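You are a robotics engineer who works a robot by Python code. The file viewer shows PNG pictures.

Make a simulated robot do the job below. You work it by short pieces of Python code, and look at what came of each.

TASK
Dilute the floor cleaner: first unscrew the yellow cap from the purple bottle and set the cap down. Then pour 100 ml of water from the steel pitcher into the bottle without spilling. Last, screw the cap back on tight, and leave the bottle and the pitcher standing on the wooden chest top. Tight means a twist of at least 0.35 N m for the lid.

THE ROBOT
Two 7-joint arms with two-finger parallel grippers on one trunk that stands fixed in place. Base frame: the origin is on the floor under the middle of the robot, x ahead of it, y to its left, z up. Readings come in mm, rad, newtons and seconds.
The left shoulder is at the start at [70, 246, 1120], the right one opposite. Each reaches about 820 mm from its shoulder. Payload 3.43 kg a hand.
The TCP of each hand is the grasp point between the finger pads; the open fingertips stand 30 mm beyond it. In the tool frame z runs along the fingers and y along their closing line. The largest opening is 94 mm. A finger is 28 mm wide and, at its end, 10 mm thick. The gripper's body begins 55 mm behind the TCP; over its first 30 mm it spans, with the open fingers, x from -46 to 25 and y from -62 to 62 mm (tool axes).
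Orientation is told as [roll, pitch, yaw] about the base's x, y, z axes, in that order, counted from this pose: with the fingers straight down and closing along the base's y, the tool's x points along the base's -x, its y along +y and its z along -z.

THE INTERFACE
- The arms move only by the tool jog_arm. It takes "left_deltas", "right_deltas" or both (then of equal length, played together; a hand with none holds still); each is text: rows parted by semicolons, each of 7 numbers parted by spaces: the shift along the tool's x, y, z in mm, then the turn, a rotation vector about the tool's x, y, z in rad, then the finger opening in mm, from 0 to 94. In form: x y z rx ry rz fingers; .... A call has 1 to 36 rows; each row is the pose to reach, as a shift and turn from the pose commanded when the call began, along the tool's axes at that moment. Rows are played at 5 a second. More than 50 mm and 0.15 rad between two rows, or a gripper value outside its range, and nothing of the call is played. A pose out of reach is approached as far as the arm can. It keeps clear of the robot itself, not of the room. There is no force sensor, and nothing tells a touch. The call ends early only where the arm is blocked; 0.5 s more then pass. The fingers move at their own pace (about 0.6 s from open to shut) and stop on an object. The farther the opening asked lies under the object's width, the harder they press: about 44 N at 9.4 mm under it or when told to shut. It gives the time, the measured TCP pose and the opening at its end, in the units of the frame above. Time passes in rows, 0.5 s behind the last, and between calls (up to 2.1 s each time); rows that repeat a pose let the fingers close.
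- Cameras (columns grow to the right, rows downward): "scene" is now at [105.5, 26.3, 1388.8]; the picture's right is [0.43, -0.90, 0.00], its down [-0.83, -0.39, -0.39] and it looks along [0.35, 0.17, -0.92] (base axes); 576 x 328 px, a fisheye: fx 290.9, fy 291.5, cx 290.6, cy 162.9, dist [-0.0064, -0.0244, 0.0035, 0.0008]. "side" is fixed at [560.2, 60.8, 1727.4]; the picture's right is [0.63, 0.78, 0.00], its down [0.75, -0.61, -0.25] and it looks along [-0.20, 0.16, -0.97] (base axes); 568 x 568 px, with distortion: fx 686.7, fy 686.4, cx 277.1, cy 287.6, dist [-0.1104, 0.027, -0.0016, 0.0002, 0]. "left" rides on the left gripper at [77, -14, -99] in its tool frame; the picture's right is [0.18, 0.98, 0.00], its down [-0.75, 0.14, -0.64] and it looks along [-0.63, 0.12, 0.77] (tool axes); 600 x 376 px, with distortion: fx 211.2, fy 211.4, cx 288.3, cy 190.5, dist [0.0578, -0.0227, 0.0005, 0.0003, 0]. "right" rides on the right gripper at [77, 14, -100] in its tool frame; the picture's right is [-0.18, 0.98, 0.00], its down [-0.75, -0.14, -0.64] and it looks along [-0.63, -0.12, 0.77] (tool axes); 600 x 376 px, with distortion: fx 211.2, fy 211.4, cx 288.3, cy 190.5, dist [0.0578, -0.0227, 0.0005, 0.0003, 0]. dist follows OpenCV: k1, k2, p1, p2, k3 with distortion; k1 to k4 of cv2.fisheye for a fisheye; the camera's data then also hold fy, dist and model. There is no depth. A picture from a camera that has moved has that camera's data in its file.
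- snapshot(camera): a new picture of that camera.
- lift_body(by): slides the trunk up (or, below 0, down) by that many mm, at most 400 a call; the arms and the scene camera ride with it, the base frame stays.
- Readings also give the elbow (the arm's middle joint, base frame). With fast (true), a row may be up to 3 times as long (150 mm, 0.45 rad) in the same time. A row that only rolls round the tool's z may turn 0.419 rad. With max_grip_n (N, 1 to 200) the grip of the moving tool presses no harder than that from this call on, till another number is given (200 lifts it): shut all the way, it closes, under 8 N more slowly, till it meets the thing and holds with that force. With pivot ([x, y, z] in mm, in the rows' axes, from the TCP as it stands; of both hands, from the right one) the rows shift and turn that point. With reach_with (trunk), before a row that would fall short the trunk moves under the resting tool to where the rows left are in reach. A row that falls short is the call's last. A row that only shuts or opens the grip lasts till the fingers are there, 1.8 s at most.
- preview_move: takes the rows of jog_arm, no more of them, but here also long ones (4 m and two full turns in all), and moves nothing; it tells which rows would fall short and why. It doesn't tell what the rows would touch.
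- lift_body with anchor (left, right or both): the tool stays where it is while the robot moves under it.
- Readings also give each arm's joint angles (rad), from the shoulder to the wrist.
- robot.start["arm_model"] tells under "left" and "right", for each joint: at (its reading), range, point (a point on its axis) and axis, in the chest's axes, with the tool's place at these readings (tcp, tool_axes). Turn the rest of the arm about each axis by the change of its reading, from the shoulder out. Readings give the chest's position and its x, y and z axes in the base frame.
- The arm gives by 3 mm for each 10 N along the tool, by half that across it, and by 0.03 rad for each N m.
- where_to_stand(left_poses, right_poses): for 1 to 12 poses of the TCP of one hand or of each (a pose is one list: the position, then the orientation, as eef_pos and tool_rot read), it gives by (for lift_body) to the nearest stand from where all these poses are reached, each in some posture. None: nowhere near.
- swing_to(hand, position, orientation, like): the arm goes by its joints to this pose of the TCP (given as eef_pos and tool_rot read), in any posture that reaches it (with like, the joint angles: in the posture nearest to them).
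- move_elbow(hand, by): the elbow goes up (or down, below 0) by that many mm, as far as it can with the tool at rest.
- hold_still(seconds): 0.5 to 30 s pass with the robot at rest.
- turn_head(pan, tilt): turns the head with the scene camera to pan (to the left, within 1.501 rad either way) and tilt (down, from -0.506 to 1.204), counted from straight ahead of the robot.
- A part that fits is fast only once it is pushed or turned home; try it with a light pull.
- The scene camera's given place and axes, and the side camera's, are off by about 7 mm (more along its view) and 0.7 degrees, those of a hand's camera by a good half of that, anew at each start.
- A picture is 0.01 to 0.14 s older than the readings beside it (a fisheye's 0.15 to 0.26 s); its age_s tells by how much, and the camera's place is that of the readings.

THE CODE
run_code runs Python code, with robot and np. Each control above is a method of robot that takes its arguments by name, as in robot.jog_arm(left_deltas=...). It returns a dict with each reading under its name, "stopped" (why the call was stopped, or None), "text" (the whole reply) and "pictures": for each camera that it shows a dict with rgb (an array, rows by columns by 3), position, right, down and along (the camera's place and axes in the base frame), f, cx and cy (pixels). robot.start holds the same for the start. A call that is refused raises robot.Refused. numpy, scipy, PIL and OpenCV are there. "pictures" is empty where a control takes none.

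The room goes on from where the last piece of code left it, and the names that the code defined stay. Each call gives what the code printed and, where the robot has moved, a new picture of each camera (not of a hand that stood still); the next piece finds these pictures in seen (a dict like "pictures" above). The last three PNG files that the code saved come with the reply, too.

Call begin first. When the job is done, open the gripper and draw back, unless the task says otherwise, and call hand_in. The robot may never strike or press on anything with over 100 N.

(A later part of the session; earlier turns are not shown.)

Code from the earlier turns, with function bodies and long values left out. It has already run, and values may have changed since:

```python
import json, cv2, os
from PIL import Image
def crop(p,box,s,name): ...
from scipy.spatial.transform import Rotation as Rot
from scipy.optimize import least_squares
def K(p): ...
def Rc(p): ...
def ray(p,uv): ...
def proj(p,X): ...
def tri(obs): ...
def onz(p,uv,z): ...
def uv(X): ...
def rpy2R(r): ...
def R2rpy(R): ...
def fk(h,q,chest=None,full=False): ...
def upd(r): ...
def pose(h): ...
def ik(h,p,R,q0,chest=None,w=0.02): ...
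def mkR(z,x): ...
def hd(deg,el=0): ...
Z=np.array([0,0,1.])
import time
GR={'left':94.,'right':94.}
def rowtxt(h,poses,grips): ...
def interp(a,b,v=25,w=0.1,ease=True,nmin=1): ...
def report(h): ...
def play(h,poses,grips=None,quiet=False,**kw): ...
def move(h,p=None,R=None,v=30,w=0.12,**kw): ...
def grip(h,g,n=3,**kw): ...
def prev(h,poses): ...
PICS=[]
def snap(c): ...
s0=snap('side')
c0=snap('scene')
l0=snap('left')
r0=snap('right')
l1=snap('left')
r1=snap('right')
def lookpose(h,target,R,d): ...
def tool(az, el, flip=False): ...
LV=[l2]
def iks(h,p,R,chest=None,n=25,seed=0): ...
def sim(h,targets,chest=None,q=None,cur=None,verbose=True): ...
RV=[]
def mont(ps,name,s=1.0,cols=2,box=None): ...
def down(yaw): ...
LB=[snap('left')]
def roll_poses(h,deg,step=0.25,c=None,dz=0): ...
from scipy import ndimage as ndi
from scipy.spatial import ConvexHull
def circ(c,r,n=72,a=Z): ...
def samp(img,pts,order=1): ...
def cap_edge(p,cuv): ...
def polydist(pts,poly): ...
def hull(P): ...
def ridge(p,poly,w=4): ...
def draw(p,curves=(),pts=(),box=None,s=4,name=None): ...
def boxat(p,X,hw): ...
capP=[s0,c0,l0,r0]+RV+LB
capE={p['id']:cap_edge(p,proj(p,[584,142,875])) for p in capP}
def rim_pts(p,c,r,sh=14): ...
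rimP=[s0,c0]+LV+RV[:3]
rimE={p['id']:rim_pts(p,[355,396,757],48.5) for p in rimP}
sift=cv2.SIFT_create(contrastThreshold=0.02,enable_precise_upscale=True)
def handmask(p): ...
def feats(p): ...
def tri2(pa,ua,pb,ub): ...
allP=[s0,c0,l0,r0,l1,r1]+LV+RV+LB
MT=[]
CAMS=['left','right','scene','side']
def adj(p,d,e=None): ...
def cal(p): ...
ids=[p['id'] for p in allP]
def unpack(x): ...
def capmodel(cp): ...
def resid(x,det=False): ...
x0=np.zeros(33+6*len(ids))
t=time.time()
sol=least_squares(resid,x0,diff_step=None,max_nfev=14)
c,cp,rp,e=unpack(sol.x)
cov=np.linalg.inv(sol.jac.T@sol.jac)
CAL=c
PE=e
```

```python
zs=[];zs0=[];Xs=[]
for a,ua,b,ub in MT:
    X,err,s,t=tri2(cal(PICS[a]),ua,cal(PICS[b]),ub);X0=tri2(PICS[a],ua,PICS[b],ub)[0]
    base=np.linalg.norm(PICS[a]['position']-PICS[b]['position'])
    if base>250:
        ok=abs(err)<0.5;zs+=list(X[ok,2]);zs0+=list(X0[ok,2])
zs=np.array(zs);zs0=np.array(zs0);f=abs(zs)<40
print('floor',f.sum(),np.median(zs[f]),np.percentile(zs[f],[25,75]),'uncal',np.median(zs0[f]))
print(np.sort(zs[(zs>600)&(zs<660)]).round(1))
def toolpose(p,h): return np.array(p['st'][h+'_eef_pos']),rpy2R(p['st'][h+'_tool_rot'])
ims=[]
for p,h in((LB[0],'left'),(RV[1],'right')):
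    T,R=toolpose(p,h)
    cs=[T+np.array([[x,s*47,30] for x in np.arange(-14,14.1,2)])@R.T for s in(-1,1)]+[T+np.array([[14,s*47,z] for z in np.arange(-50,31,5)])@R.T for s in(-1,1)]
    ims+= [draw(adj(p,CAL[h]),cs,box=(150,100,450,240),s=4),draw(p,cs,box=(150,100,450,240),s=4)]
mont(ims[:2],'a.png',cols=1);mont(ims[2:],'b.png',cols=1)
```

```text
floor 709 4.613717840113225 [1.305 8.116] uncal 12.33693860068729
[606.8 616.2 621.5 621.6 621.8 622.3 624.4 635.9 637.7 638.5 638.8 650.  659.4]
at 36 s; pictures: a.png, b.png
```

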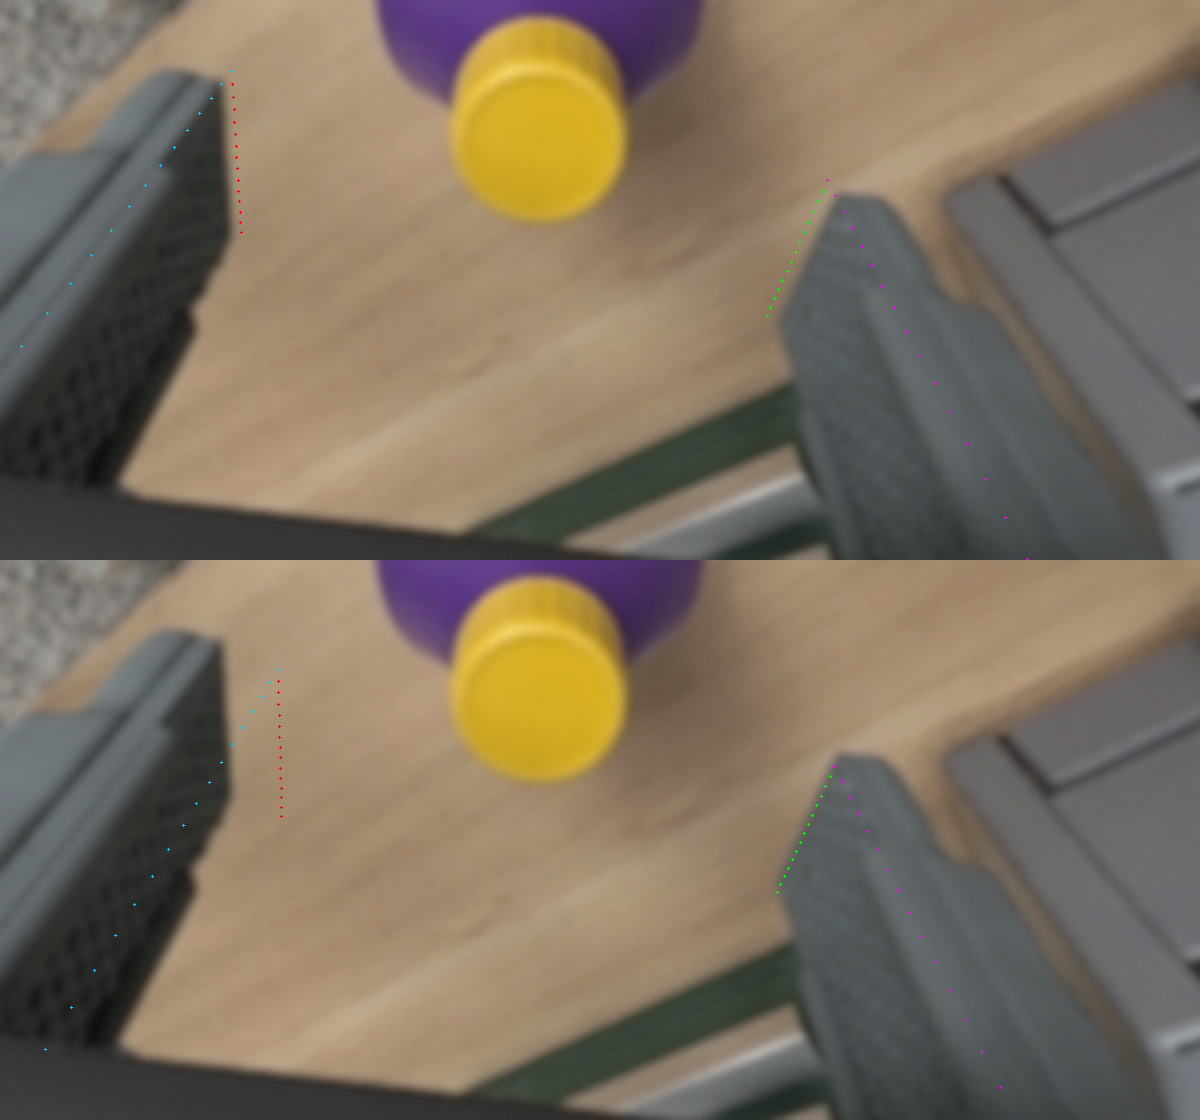

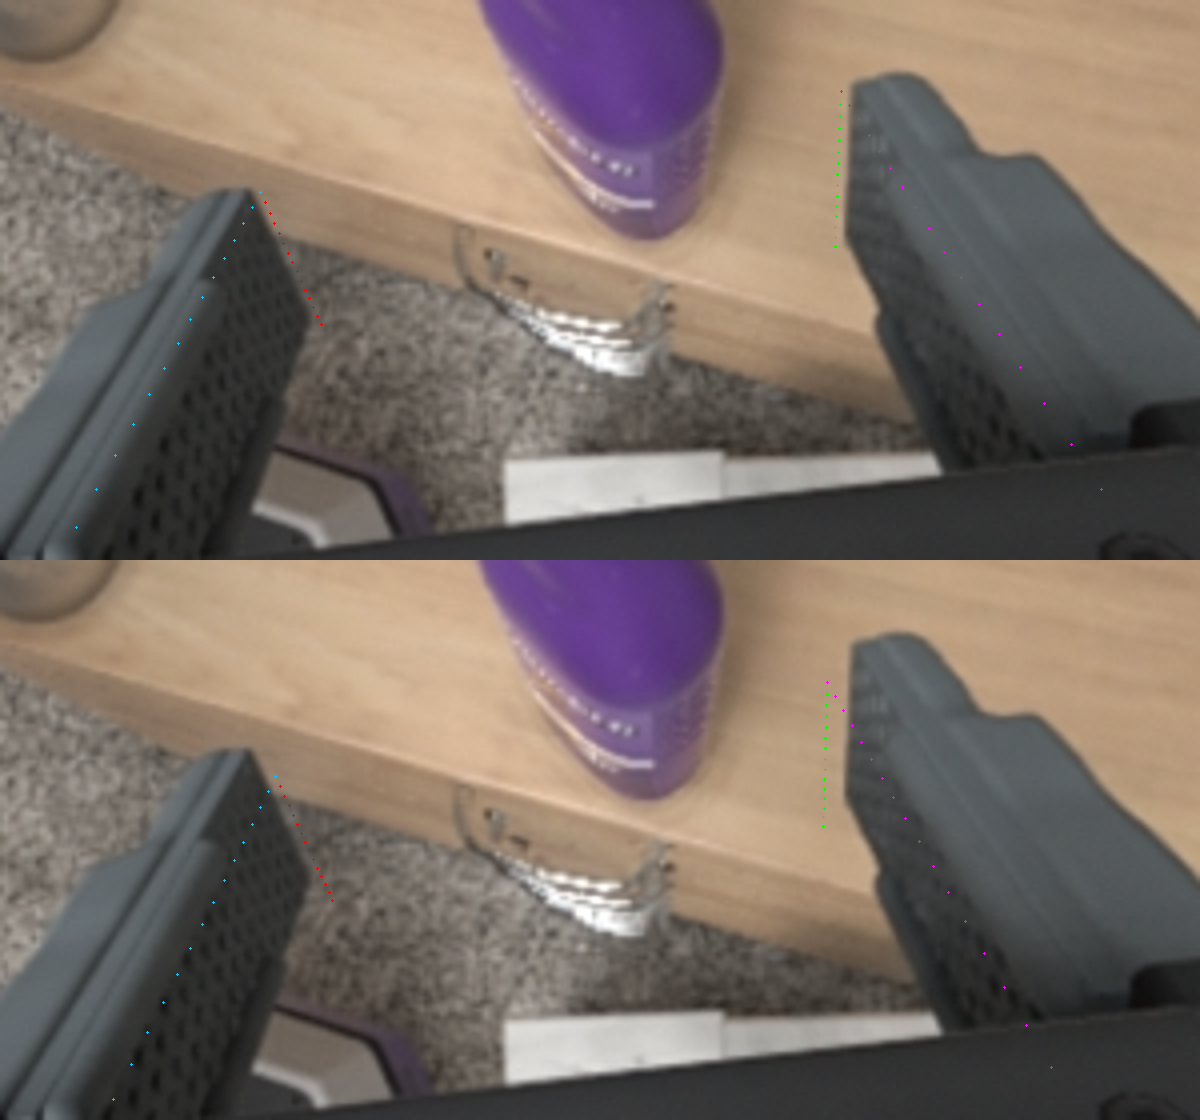

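```python
def px(x,y,box,s): return (box[0]+x/s-.5,box[1]+y/s-.5)
bx=(160,0)
cor=tri([(cal(LV[1]),px(993,460,bx,4)),(cal(LV[2]),px(941,583,bx,4)),(cal(LV[3]),px(916,307,bx,4)),(cal(s0),(326.5,138.6)),(cal(RV[0]),px(96,175,(0,0),1.3))]);print('corner',cor)
knot=tri([(cal(LV[1]),px(752,597,bx,4)),(cal(LV[3]),px(815,531,bx,4)),(cal(s0),px(456,133,(280,140),5)),(cal(LV[0]),px(715,151,(150,0),3.5)),(cal(c0),px(103,490,(150,30),4))]);print('knot',knot)
sp=tri([(cal(LV[2]),px(533,16,bx,4)),(cal(LV[3]),px(372,25,bx,4)),(cal(s0),px(214,388,(280,140),5)),(cal(LV[0]),px(163,114,(150,0),3.5)),(cal(RV[0]),px(138,171,(0,0),1.3)),(cal(RV[2]),px(227,545-489,(0,0),1.3))]);print('spout',sp)
d=sp[0]-rp[:3];print(d,np.hypot(*d[:2]),np.degrees(np.arctan2(d[1],d[0])))
ZT=knot[0][2]
cs=[circ(rp[:3],rp[3],90),circ([rp[0],rp[1],ZT],50,90),circ([rp[0],rp[1],ZT],45,90),sp[0]]
mont([draw(cal(p),cs,box=boxat(p,[360,410,700],hw),s=320/hw) for p,hw in((s0,70),(RV[0],80),(RV[1],70),(RV[2],60))],'a.png',cols=2)
mont([draw(cal(p),cs,box=boxat(p,[355,400,720],hw),s=320/hw) for p,hw in zip(LV,(90,90,90,90))],'b.png',cols=2)
```

```text
corner (array([187.312, 480.729, 620.144]), [array([-0.7, -1. ]), array([0.4, 0.6]), array([-0.3, -0.4]), array([ 0.2, -0.6]), array([-0.1, -0.2])])
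knot (array([278.562, 503.118, 625.301]), [array([ 0.1, -0.2]), array([ 0.7, -0.1]), array([-0.1,  0.4]), array([0.3, 0.4]), array([0.1, 0. ])])
spout (array([326.788, 342.986, 747.827]), [array([-0.9, -0.7]), array([0.2, 0.3]), array([ 0.7, -0. ]), array([0.9, 1.9]), array([-1.2,  1. ]), array([0.2, 1. ])])
[-28.737 -57.662   1.821] 64.42588810217065 -116.49038363368022
at 36 s; pictures: a.png, b.png
```

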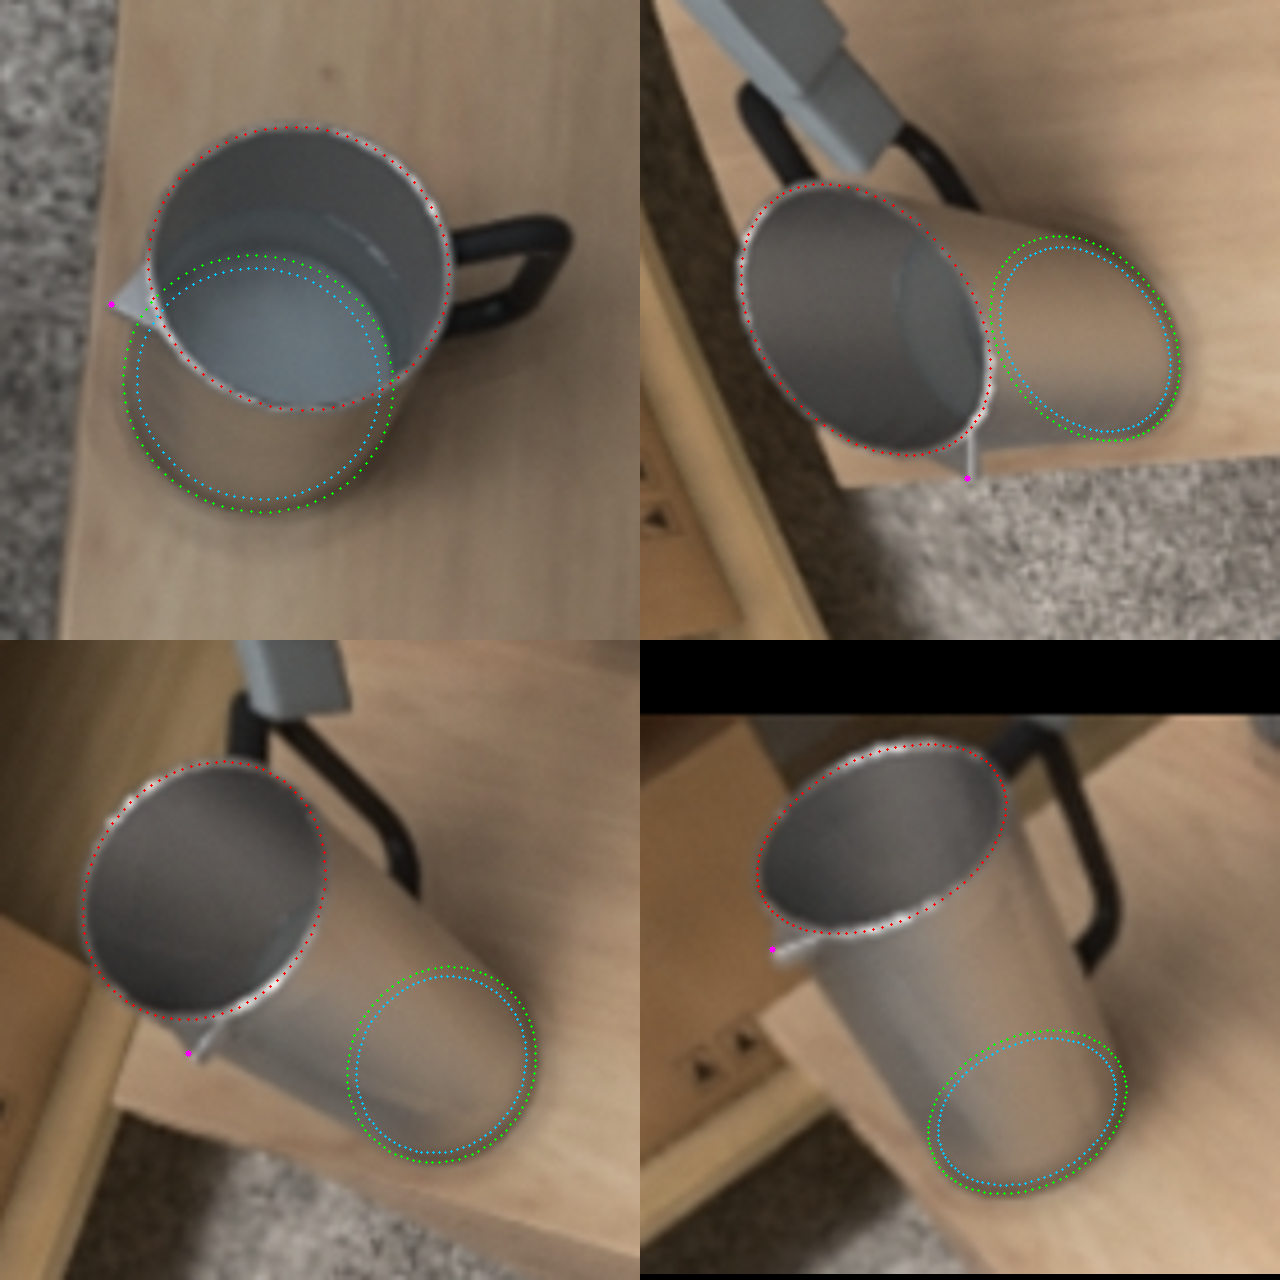

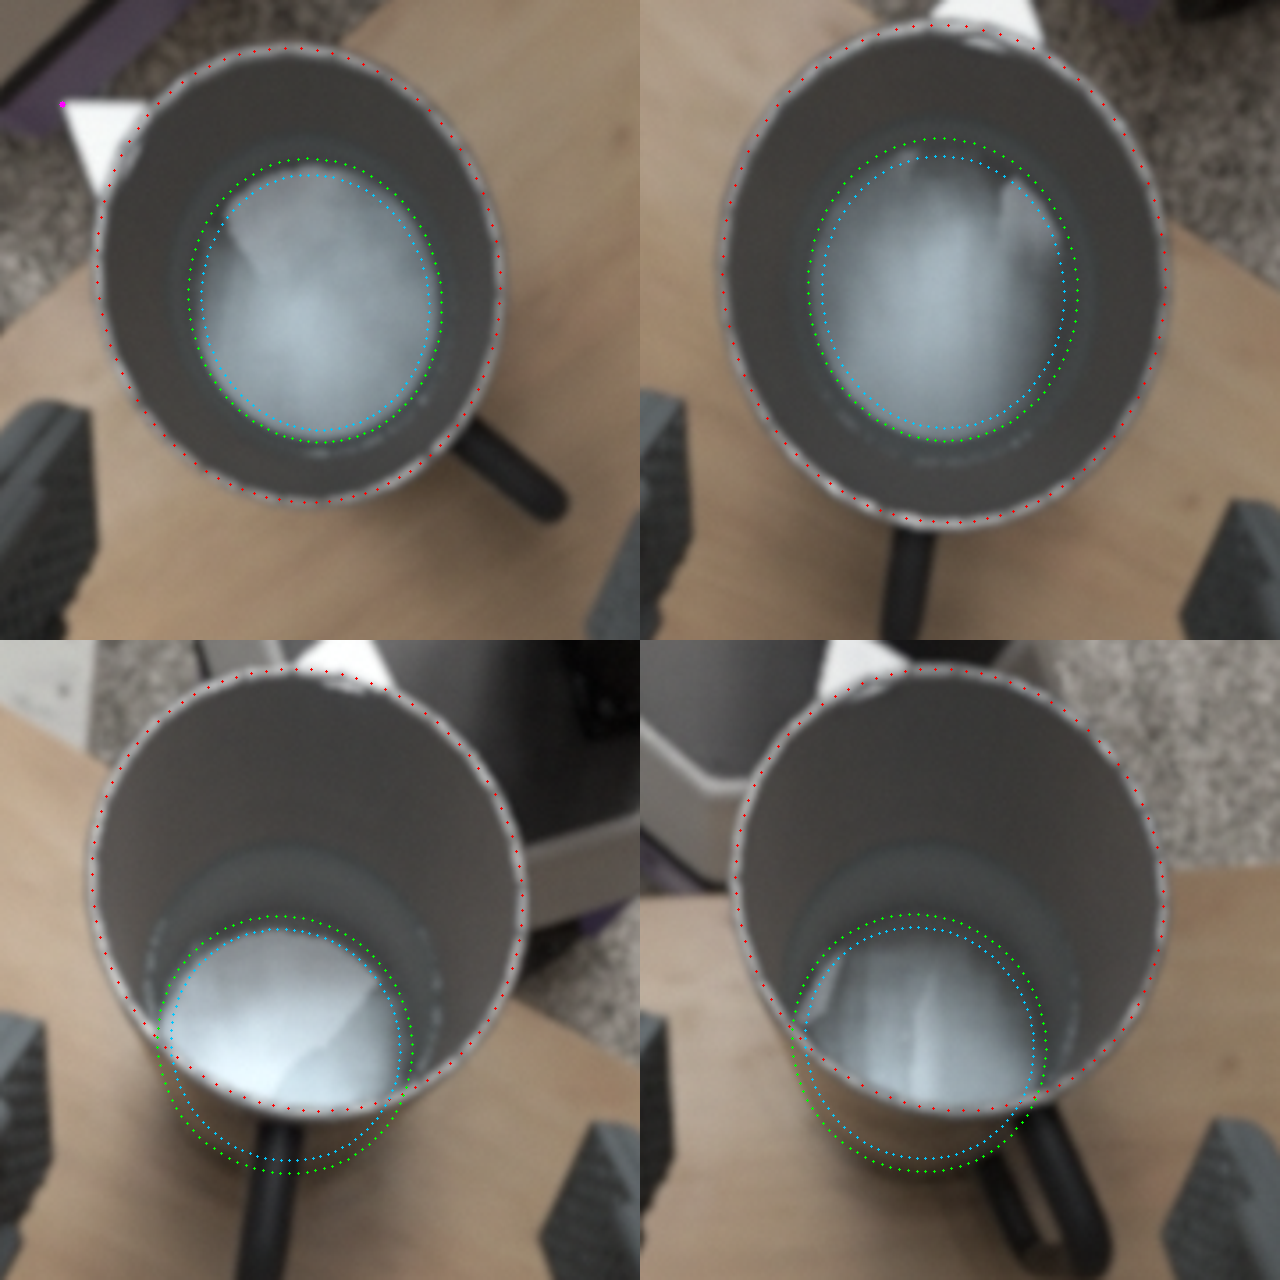

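```python
def unwrap(p,c,r,zs,angs,Rb=np.eye(3)):
    A,Zz=np.meshgrid(np.radians(angs),zs);X=np.stack([r*np.cos(A),r*np.sin(A),Zz],-1)@Rb.T+np.array(c)
    u=proj(p,X.reshape(-1,3)).reshape(*A.shape,2)
    return np.stack([samp(p['rgb'][...,k].astype(float),u,1) for k in range(3)],-1)
zs=np.arange(700,620,-0.4);angs=np.arange(-180,180,0.4)
rows=[]
for p in LV+[s0]:
    im=unwrap(cal(p),[rp[0],rp[1],0],49,zs,angs);med=np.median(im[:60].reshape(-1,3),0)
    im=np.clip((im-med)*5+90,0,255).astype(np.uint8).copy()
    for z in (690,680,670,660,650,640,630): cv2.putText(im,'%d-'%z,(0,int((700-z)/.4)+4),0,.4,(255,255,0))
    rows.append(im)
Image.fromarray(np.vstack(rows)).save('a.png')
def rectify(p,o,ex,ey,xs,ys):
    Xg,Yg=np.meshgrid(xs,ys);X=np.array(o)+Xg[...,None]*ex+Yg[...,None]*ey
    u=proj(p,X.reshape(-1,3)).reshape(*Xg.shape,2)
    return np.stack([samp(p['rgb'][...,k].astype(float),u,3) for k in range(3)],-1).clip(0,255).astype(np.uint8)
def gridit(im,xs,ys,st=10):
    im=im.copy()
    for x in np.arange(np.ceil(min(xs)/st)*st,max(xs),st):
        i=int(round((x-xs[0])/(xs[1]-xs[0])));cv2.putText(im,'%d'%x,(i-8,10),0,.33,(255,255,0))
        for y in np.arange(np.ceil(min(ys)/st)*st,max(ys),st):
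            j=int(round((y-ys[0])/(ys[1]-ys[0])));cv2.circle(im,(i,j),1,(255,0,0),-1)
    for y in np.arange(np.ceil(min(ys)/st)*st,max(ys),st): cv2.putText(im,'%d'%y,(0,int(round((y-ys[0])/(ys[1]-ys[0])))+3),0,.33,(255,255,0))
    return im
HA=63.5;xs=np.arange(20,120,.25);ys=np.arange(765,620,-.25)
mont([gridit(rectify(cal(p),[rp[0],rp[1],0],hd(HA),Z,xs,ys),xs,ys) for p in (RV[1],RV[2],LB[3],s0,RV[3],LV[3])],'b.png',cols=3)
xs=np.arange(-80,110,.25);ys=np.arange(60,-60,-.25)
mont([gridit(rectify(cal(p),[rp[0],rp[1],z],hd(HA),hd(HA+90),xs,ys),xs,ys) for p,z in ((LV[1],746),(LV[2],746))],'c.png',cols=1)
```

```text
at 36 s; pictures: a.png, b.png, c.png
```

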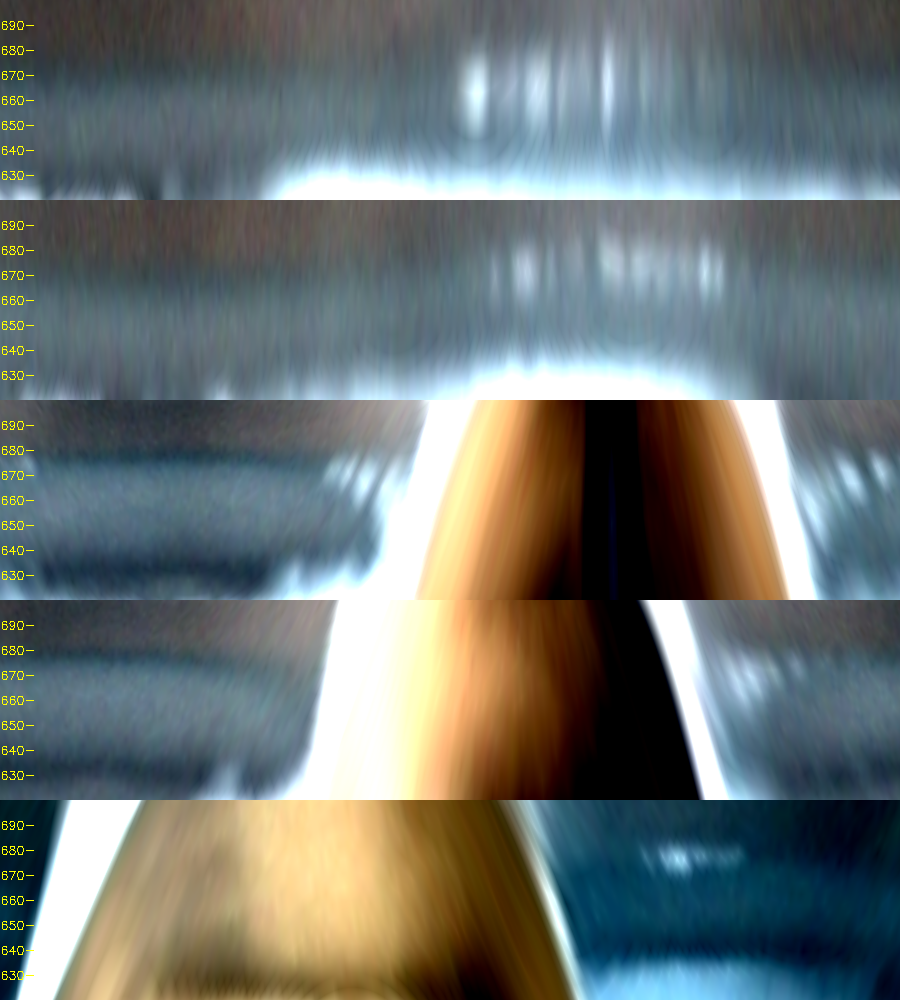

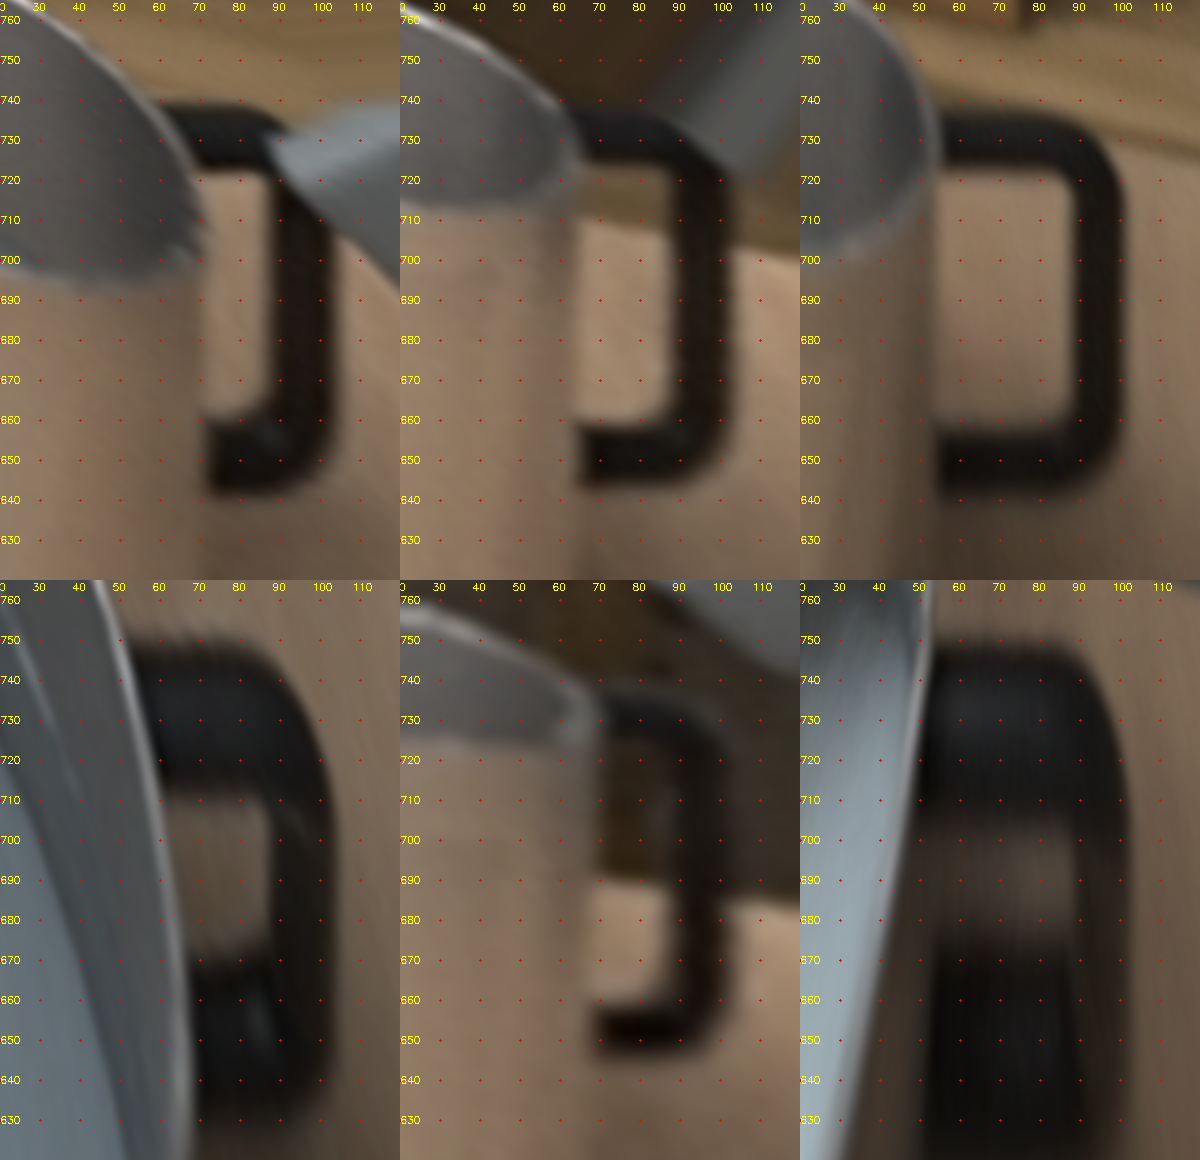

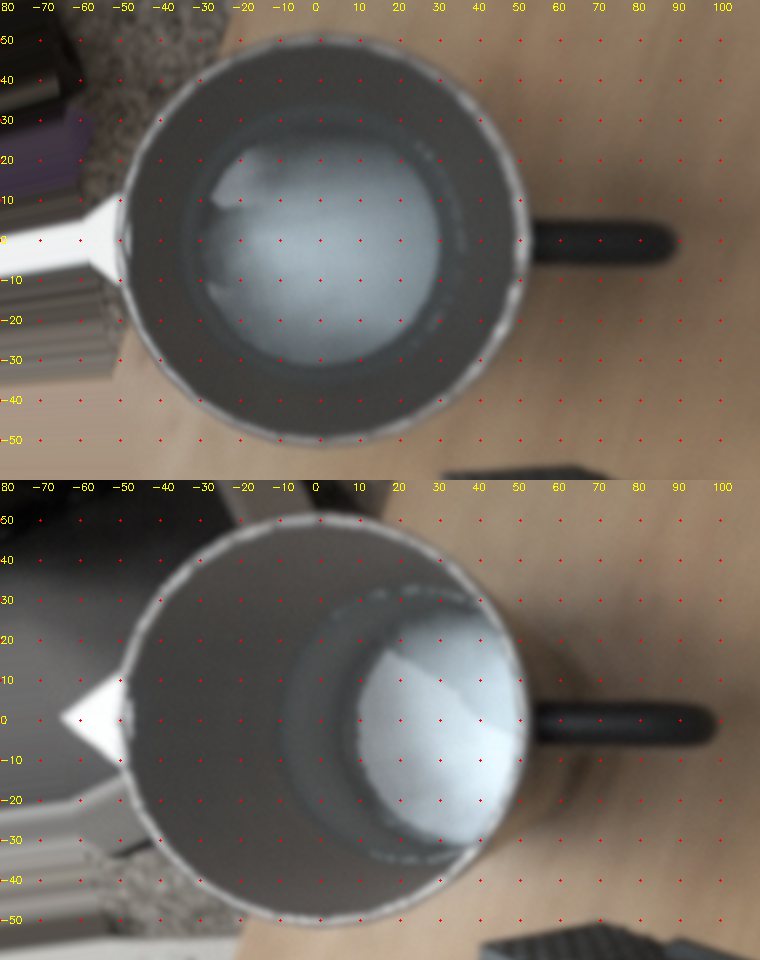

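```python
CP=np.array([cp[0],cp[1],0.])
xs=np.arange(-70,70,.3);ys=np.arange(70,-70,-.3)
mont([gridit(rectify(cal(p),CP+Z*z,hd(0),hd(90),xs,ys),xs,ys) for p,z in ((s0,780),(RV[0],780))],'a.png',cols=2)
xs=np.arange(-70,70,.35);ys=np.arange(885,610,-.35)
c1=snap('scene')
mont([gridit(rectify(cal(p),CP,hd(a),Z,xs,ys),xs,ys) for p,a in ((c1,108),(RV[3],18),(RV[2],18))],'b.png',cols=3)
def purple(p):
    im=p['rgb'].astype(float);return im[...,2]-im[...,1]
```

```text
at 36 s; pictures: a.png, b.png
```

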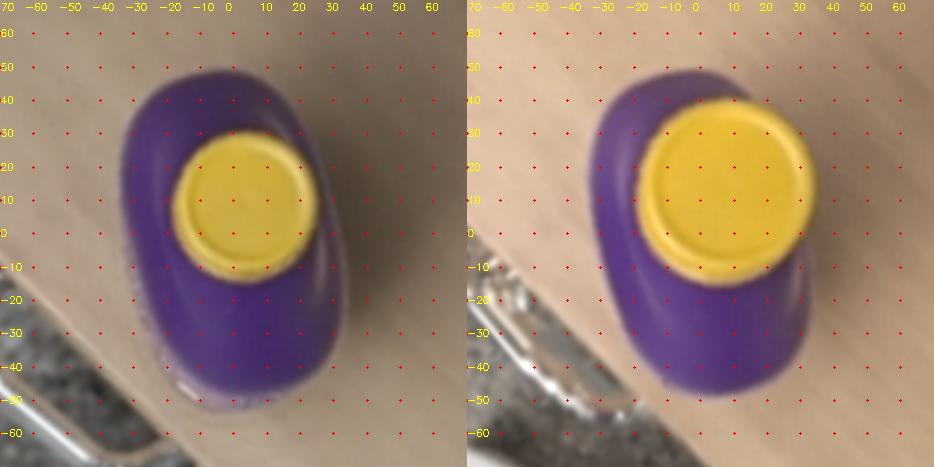

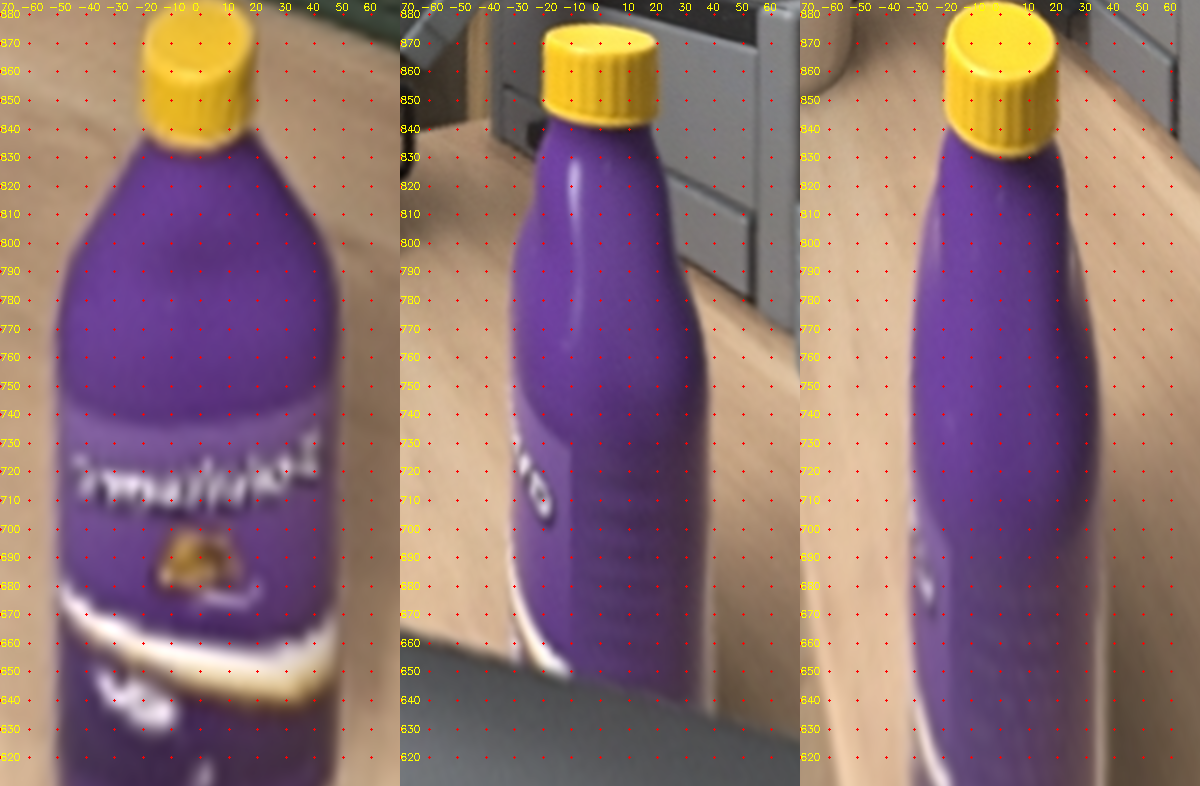

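```python
r=upd(robot.lift_body(by=-50,anchor='both'));print(r['stopped']);report('left');report('right')
CMD={h:list(pose(h)) for h in('left','right')}
GR['left']=60
move('left',[cp[0],cp[1],925],down(-175))
move('left',[cp[0],cp[1],882],down(-175),v=12)
robot.turn_head(pan=0.25,tilt=0.75)
l=snap('left');r_=snap('right');c_=snap('scene')
cm=capmodel(cp)
mont([draw(cal(l),[cm],box=(200,60,380,240),s=3),draw(cal(r_),[cm],box=(215,0,395,180),s=3)],'a.png')
```

```text
None
left t 37.7 pos [583.7 139.8 949.7] rpy [-0.005, -0.002, -3.051] open 93.8 err [-0.3 -2.2 -0.3] [0.005 0.002 0.003] q [2.217, 0.342, 1.098, 1.094, -0.248, -2.056, -1.721] elb [305.8, 319.0, 1089.8] chest z 929.9
right t 37.7 pos [590.2  -1.8 859.6] rpy [-1.113, 1.57, -2.601] open 94.0 err [ 0.2 -1.8 -0.4] [-0.     0.001 -0.004] q [1.253, 0.541, 1.873, 1.241, 2.496, 1.176, -1.85] elb [324.1, -367.9, 859.3] chest z 929.9
left t 38.5 pos [594.5 146.9 924.7] rpy [0.005, 0.003, -3.059] open 60.1 err [ 1.   2.1 -0.3] [-0.005 -0.003 -0.005] q [2.173, 0.358, 1.096, 1.103, -0.311, -1.991, -1.777] elb [307.9, 320.5, 1078.7] chest z 930.0
left t 40.0 pos [592.9 147.2 878.4] rpy [0.003, 0.003, -3.059] open 60.1 err [-0.6  2.4 -3.6] [-0.003 -0.003 -0.005] q [2.126, 0.393, 1.075, 1.196, -0.412, -1.859, -1.806] elb [313.5, 333.9, 1065.1] chest z 930.0
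at 41 s; pictures: scene, left, side, a.png
```

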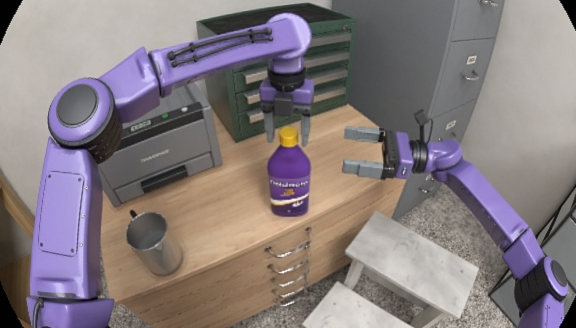

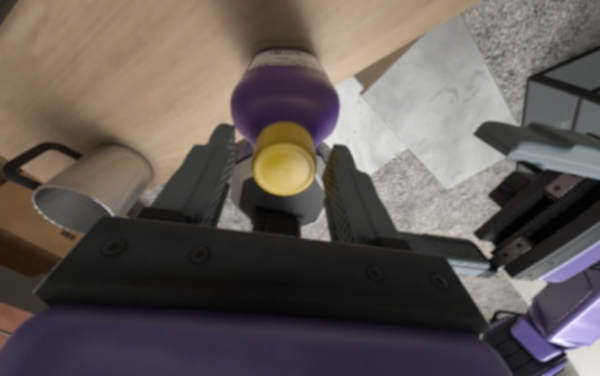

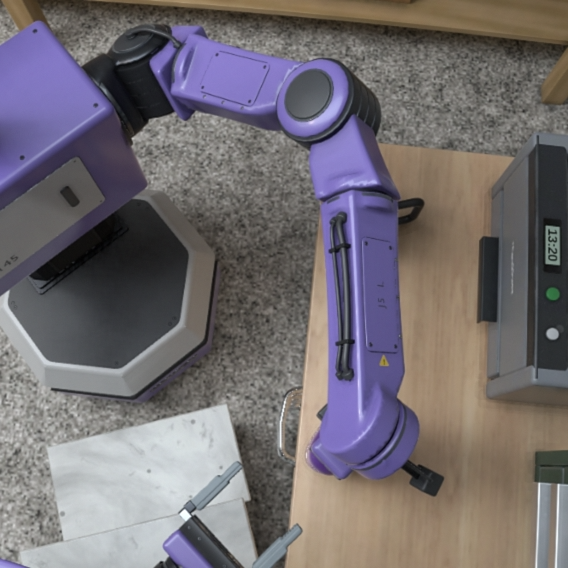

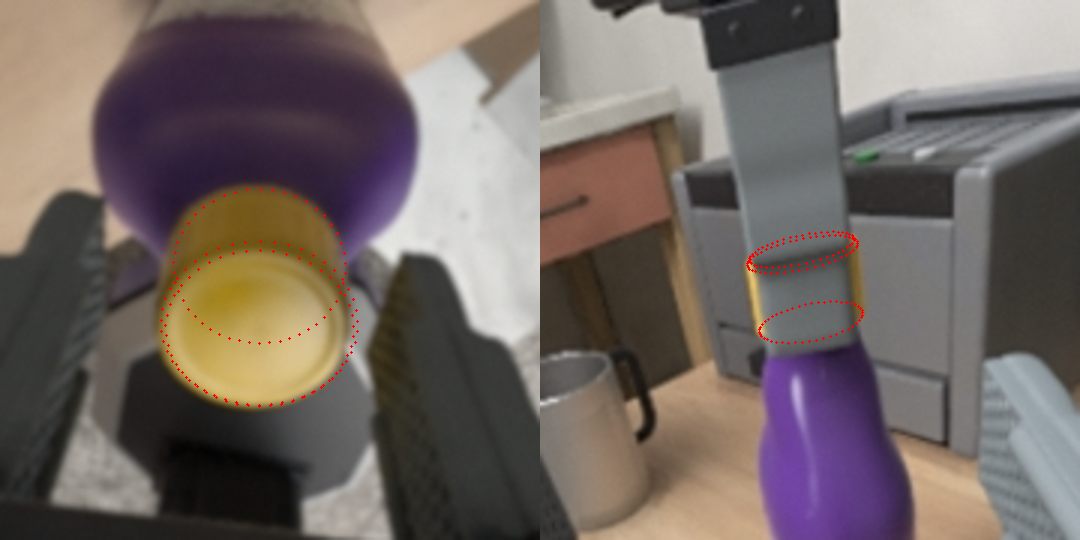

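```python
def fix(h,n=1,rot=True):
    tgt=(CMD[h][0].copy(),CMD[h][1].copy())
    for i in range(n):
        p,R=pose(h);CMD[h]=[p,R if rot else tgt[1]];play(h,[tgt,tgt],quiet=True)
    report(h)
fix('left')
grip('left',34,n=4,max_grip_n=25)
play('left',roll_poses('left',-18,0.04))
l=snap('left');s_=snap('side')
```

```text
left t 41.9 pos [593.2 144.  884.1] rpy [0.007, 0.002, -3.05] open 60.1 err [-0.3 -0.8  2.1] [-0.007 -0.003  0.004] q [2.131, 0.384, 1.073, 1.183, -0.401, -1.868, -1.796] elb [312.8, 330.7, 1066.9] chest z 930.0
left t 43.9 pos [593.6 143.7 883.8] rpy [0.001, -0.001, -3.051] open 38.5 err [ 0.1 -1.1  1.8] [-0.001  0.001  0.003] q [2.129, 0.375, 1.07, 1.175, -0.396, -1.874, -1.796] elb [312.1, 326.6, 1065.2] chest z 930.0
left t 46.8 pos [593.3 144.2 884.3] rpy [0.0, -0.001, 2.918] open 38.5 err [-0.2 -0.6  2.3] [0.    0.001 0.003] q [2.08, 0.401, 1.164, 1.178, -0.443, -1.934, -2.054] elb [318.1, 338.2, 1058.1] chest z 929.7
at 47 s; pictures: scene, right, left, side
```

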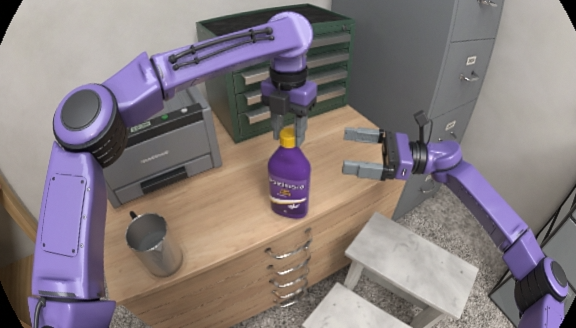

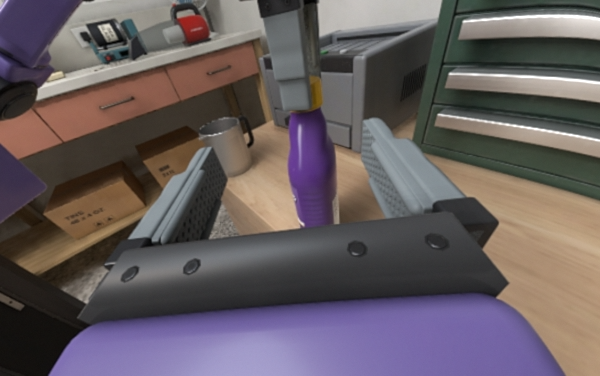

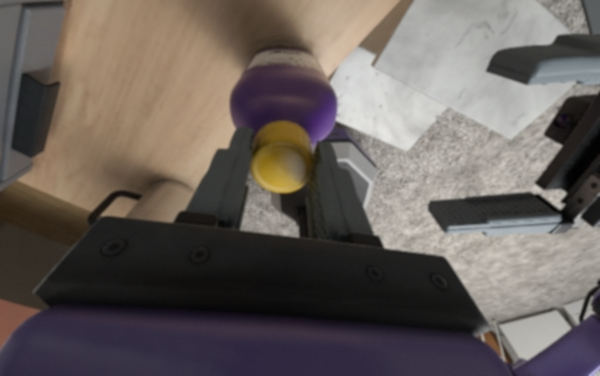

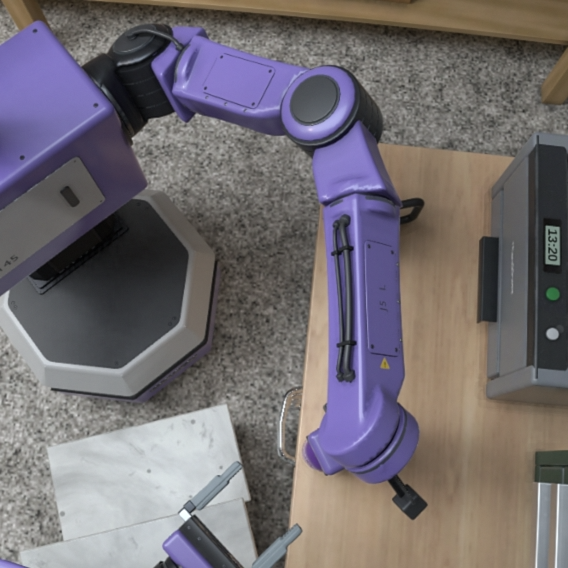

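```python
def rest(t=0.6): return upd(robot.hold_still(seconds=t))
def fix(h,n=1,rot=True):
    tgt=(CMD[h][0].copy(),CMD[h][1].copy())
    for i in range(n):
        rest();p,R=pose(h);CMD[h]=[p,R if rot else tgt[1]];play(h,[tgt,tgt],quiet=True)
    rest();report(h)
RH=tool(90,0)
tg=[(np.array([593.5,10,755.]),RH),(np.array([593.5,60,755.]),RH),(np.array([593.5,137,755.]),RH)]
a,q=sim('right',tg);prev('right',a)
move('right',*tg[0]);move('right',*tg[1],v=20);fix('right');report('left')
r_=snap('right')
def oval(z,ang=90,a=48.5,b=30,n=2.8,c=CP):
    t=np.linspace(0,2*np.pi,80);x=a*np.sign(np.cos(t))*abs(np.cos(t))**(2/n);y=b*np.sign(np.sin(t))*abs(np.sin(t))**(2/n)
    return np.array([c[0],c[1],z])+x[:,None]*hd(ang)+y[:,None]*hd(ang+90)
draw(cal(r_),[oval(625),oval(700),oval(780)],box=(150,0,450,240),s=3,name='a.png');
```

```text
[594.  10. 755.] q [ 1.07  0.48  1.87  1.15  2.51  1.1  -2.02] maxerr 0.0 elb [ 311. -354.  809.] wrist [ 594. -180.  755.]
[594.  60. 755.] q [ 1.08  0.36  1.86  1.1   2.51  1.03 -2.  ] maxerr 0.0 elb [ 322. -321.  806.] wrist [ 594. -130.  755.]
[594. 137. 755.] q [ 1.11  0.14  1.85  0.93  2.51  0.96 -1.99] maxerr 0.0 elb [ 334. -259.  808.] wrist [594. -53. 755.]
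every row is in reach
right t 48.4 pos [593.6  11.2 753. ] rpy [-2.911, 1.567, 1.805] open 94.0 err [ 0.1  1.2 -2. ] [0.004 0.001 0.004] q [1.063, 0.471, 1.888, 1.148, 2.494, 1.112, -2.025] elb [311.5, -349.9, 807.4] chest z 929.7
right t 49.6 pos [592.3  60.1 753.9] rpy [-2.683, 1.565, 2.033] open 94.0 err [-1.2  0.1 -1.1] [0.005 0.003 0.004] q [1.049, 0.347, 1.922, 1.094, 2.435, 1.049, -1.972] elb [320.1, -318.9, 798.9] chest z 929.5
right t 51.4 pos [593.5  61.8 755.1] rpy [-2.789, 1.567, 1.926] open 94.0 err [0.  1.8 0.1] [0.004 0.001 0.003] q [1.051, 0.344, 1.922, 1.087, 2.433, 1.051, -1.972] elb [317.1, -317.8, 801.3] chest z 929.5
left t 51.4 pos [593.4 144.2 884.3] rpy [0.0, -0.003, 2.918] open 38.5 err [-0.1 -0.6  2.3] [0.001 0.003 0.003] q [2.08, 0.401, 1.164, 1.176, -0.442, -1.936, -2.054] elb [318.1, 338.2, 1058.1] chest z 929.5
at 51 s; pictures: scene, right, side, a.png
```

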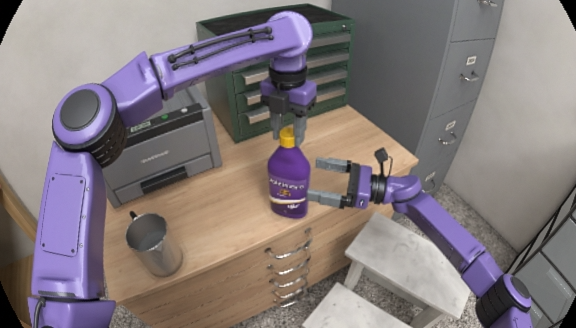

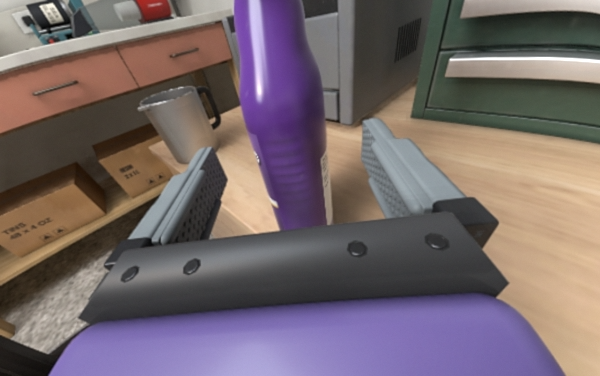

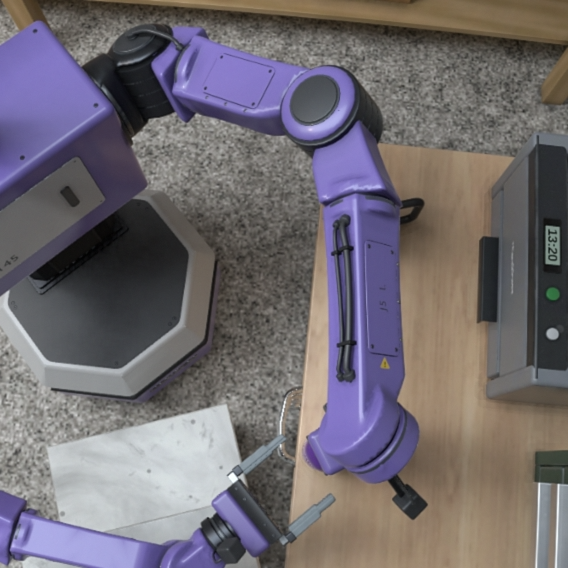

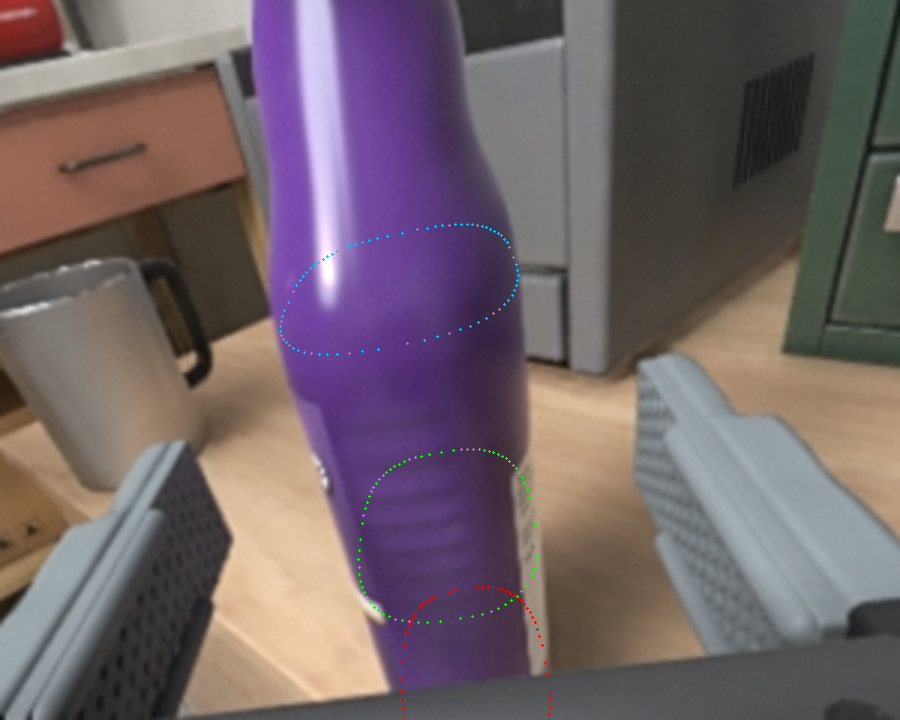

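```python
move('right',[593.5,137,745],RH,v=15);fix('right')
grip('left',52,n=2)
play('right',[tuple(CMD['right'])]*8,[85,78,72,68,64,60,55,48]);grip('right',40,n=3)
rest();report('right');report('left')
l=snap('left');r_=snap('right')
mont([draw(cal(l),[cm],box=(200,60,380,240),s=4)],'a.png',cols=1)
```

```text
right t 53.4 pos [592.7 138.7 745.9] rpy [-2.979, 1.568, 1.736] open 94.0 err [-0.8  1.7  0.9] [0.003 0.    0.003] q [1.061, 0.117, 1.918, 0.901, 2.412, 0.998, -1.984] elb [330.7, -253.7, 796.1] chest z 929.5
right t 55.2 pos [595.  135.8 745.7] rpy [0.091, 1.564, -1.486] open 94.0 err [ 1.5 -1.2  0.7] [-0.007 -0.001 -0.006] q [1.063, 0.127, 1.916, 0.915, 2.409, 0.983, -1.972] elb [329.9, -254.7, 799.2] chest z 929.5
left t 56.7 pos [594.  142.6 884.1] rpy [0.0, -0.003, 2.918] open 52.5 err [ 0.5 -2.2  2.1] [0.001 0.003 0.003] q [2.079, 0.398, 1.164, 1.171, -0.44, -1.937, -2.056] elb [318.7, 334.6, 1054.7] chest z 929.5
right t 58.7 pos [593.8 135.9 746.1] rpy [-0.114, 1.565, -1.689] open 64.1 err [ 0.3 -1.1  1.1] [-0.006  0.001 -0.004] q [1.063, 0.127, 1.916, 0.916, 2.409, 0.983, -1.969] elb [329.9, -254.7, 799.2] chest z 929.5
right t 59.5 pos [593.8 135.9 746.1] rpy [-0.114, 1.565, -1.687] open 64.1 err [ 0.3 -1.1  1.1] [-0.006  0.001 -0.002] q [1.063, 0.127, 1.916, 0.916, 2.409, 0.983, -1.969] elb [329.9, -254.7, 799.2] chest z 929.5
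right t 60.1 pos [593.8 135.9 746.1] rpy [-0.117, 1.566, -1.692] open 64.1 err [ 0.3 -1.1  1.1] [-0.005  0.001 -0.004] q [1.063, 0.127, 1.916, 0.916, 2.409, 0.983, -1.969] elb [329.9, -254.7, 799.2] chest z 929.5
left t 60.1 pos [593.9 142.7 884.2] rpy [0.0, -0.003, 2.918] open 52.5 err [ 0.4 -2.1  2.2] [0.001 0.003 0.003] q [2.079, 0.398, 1.164, 1.171, -0.44, -1.937, -2.056] elb [315.8, 333.4, 1056.9] chest z 929.5
at 60 s; pictures: scene, right, left, side, a.png
```

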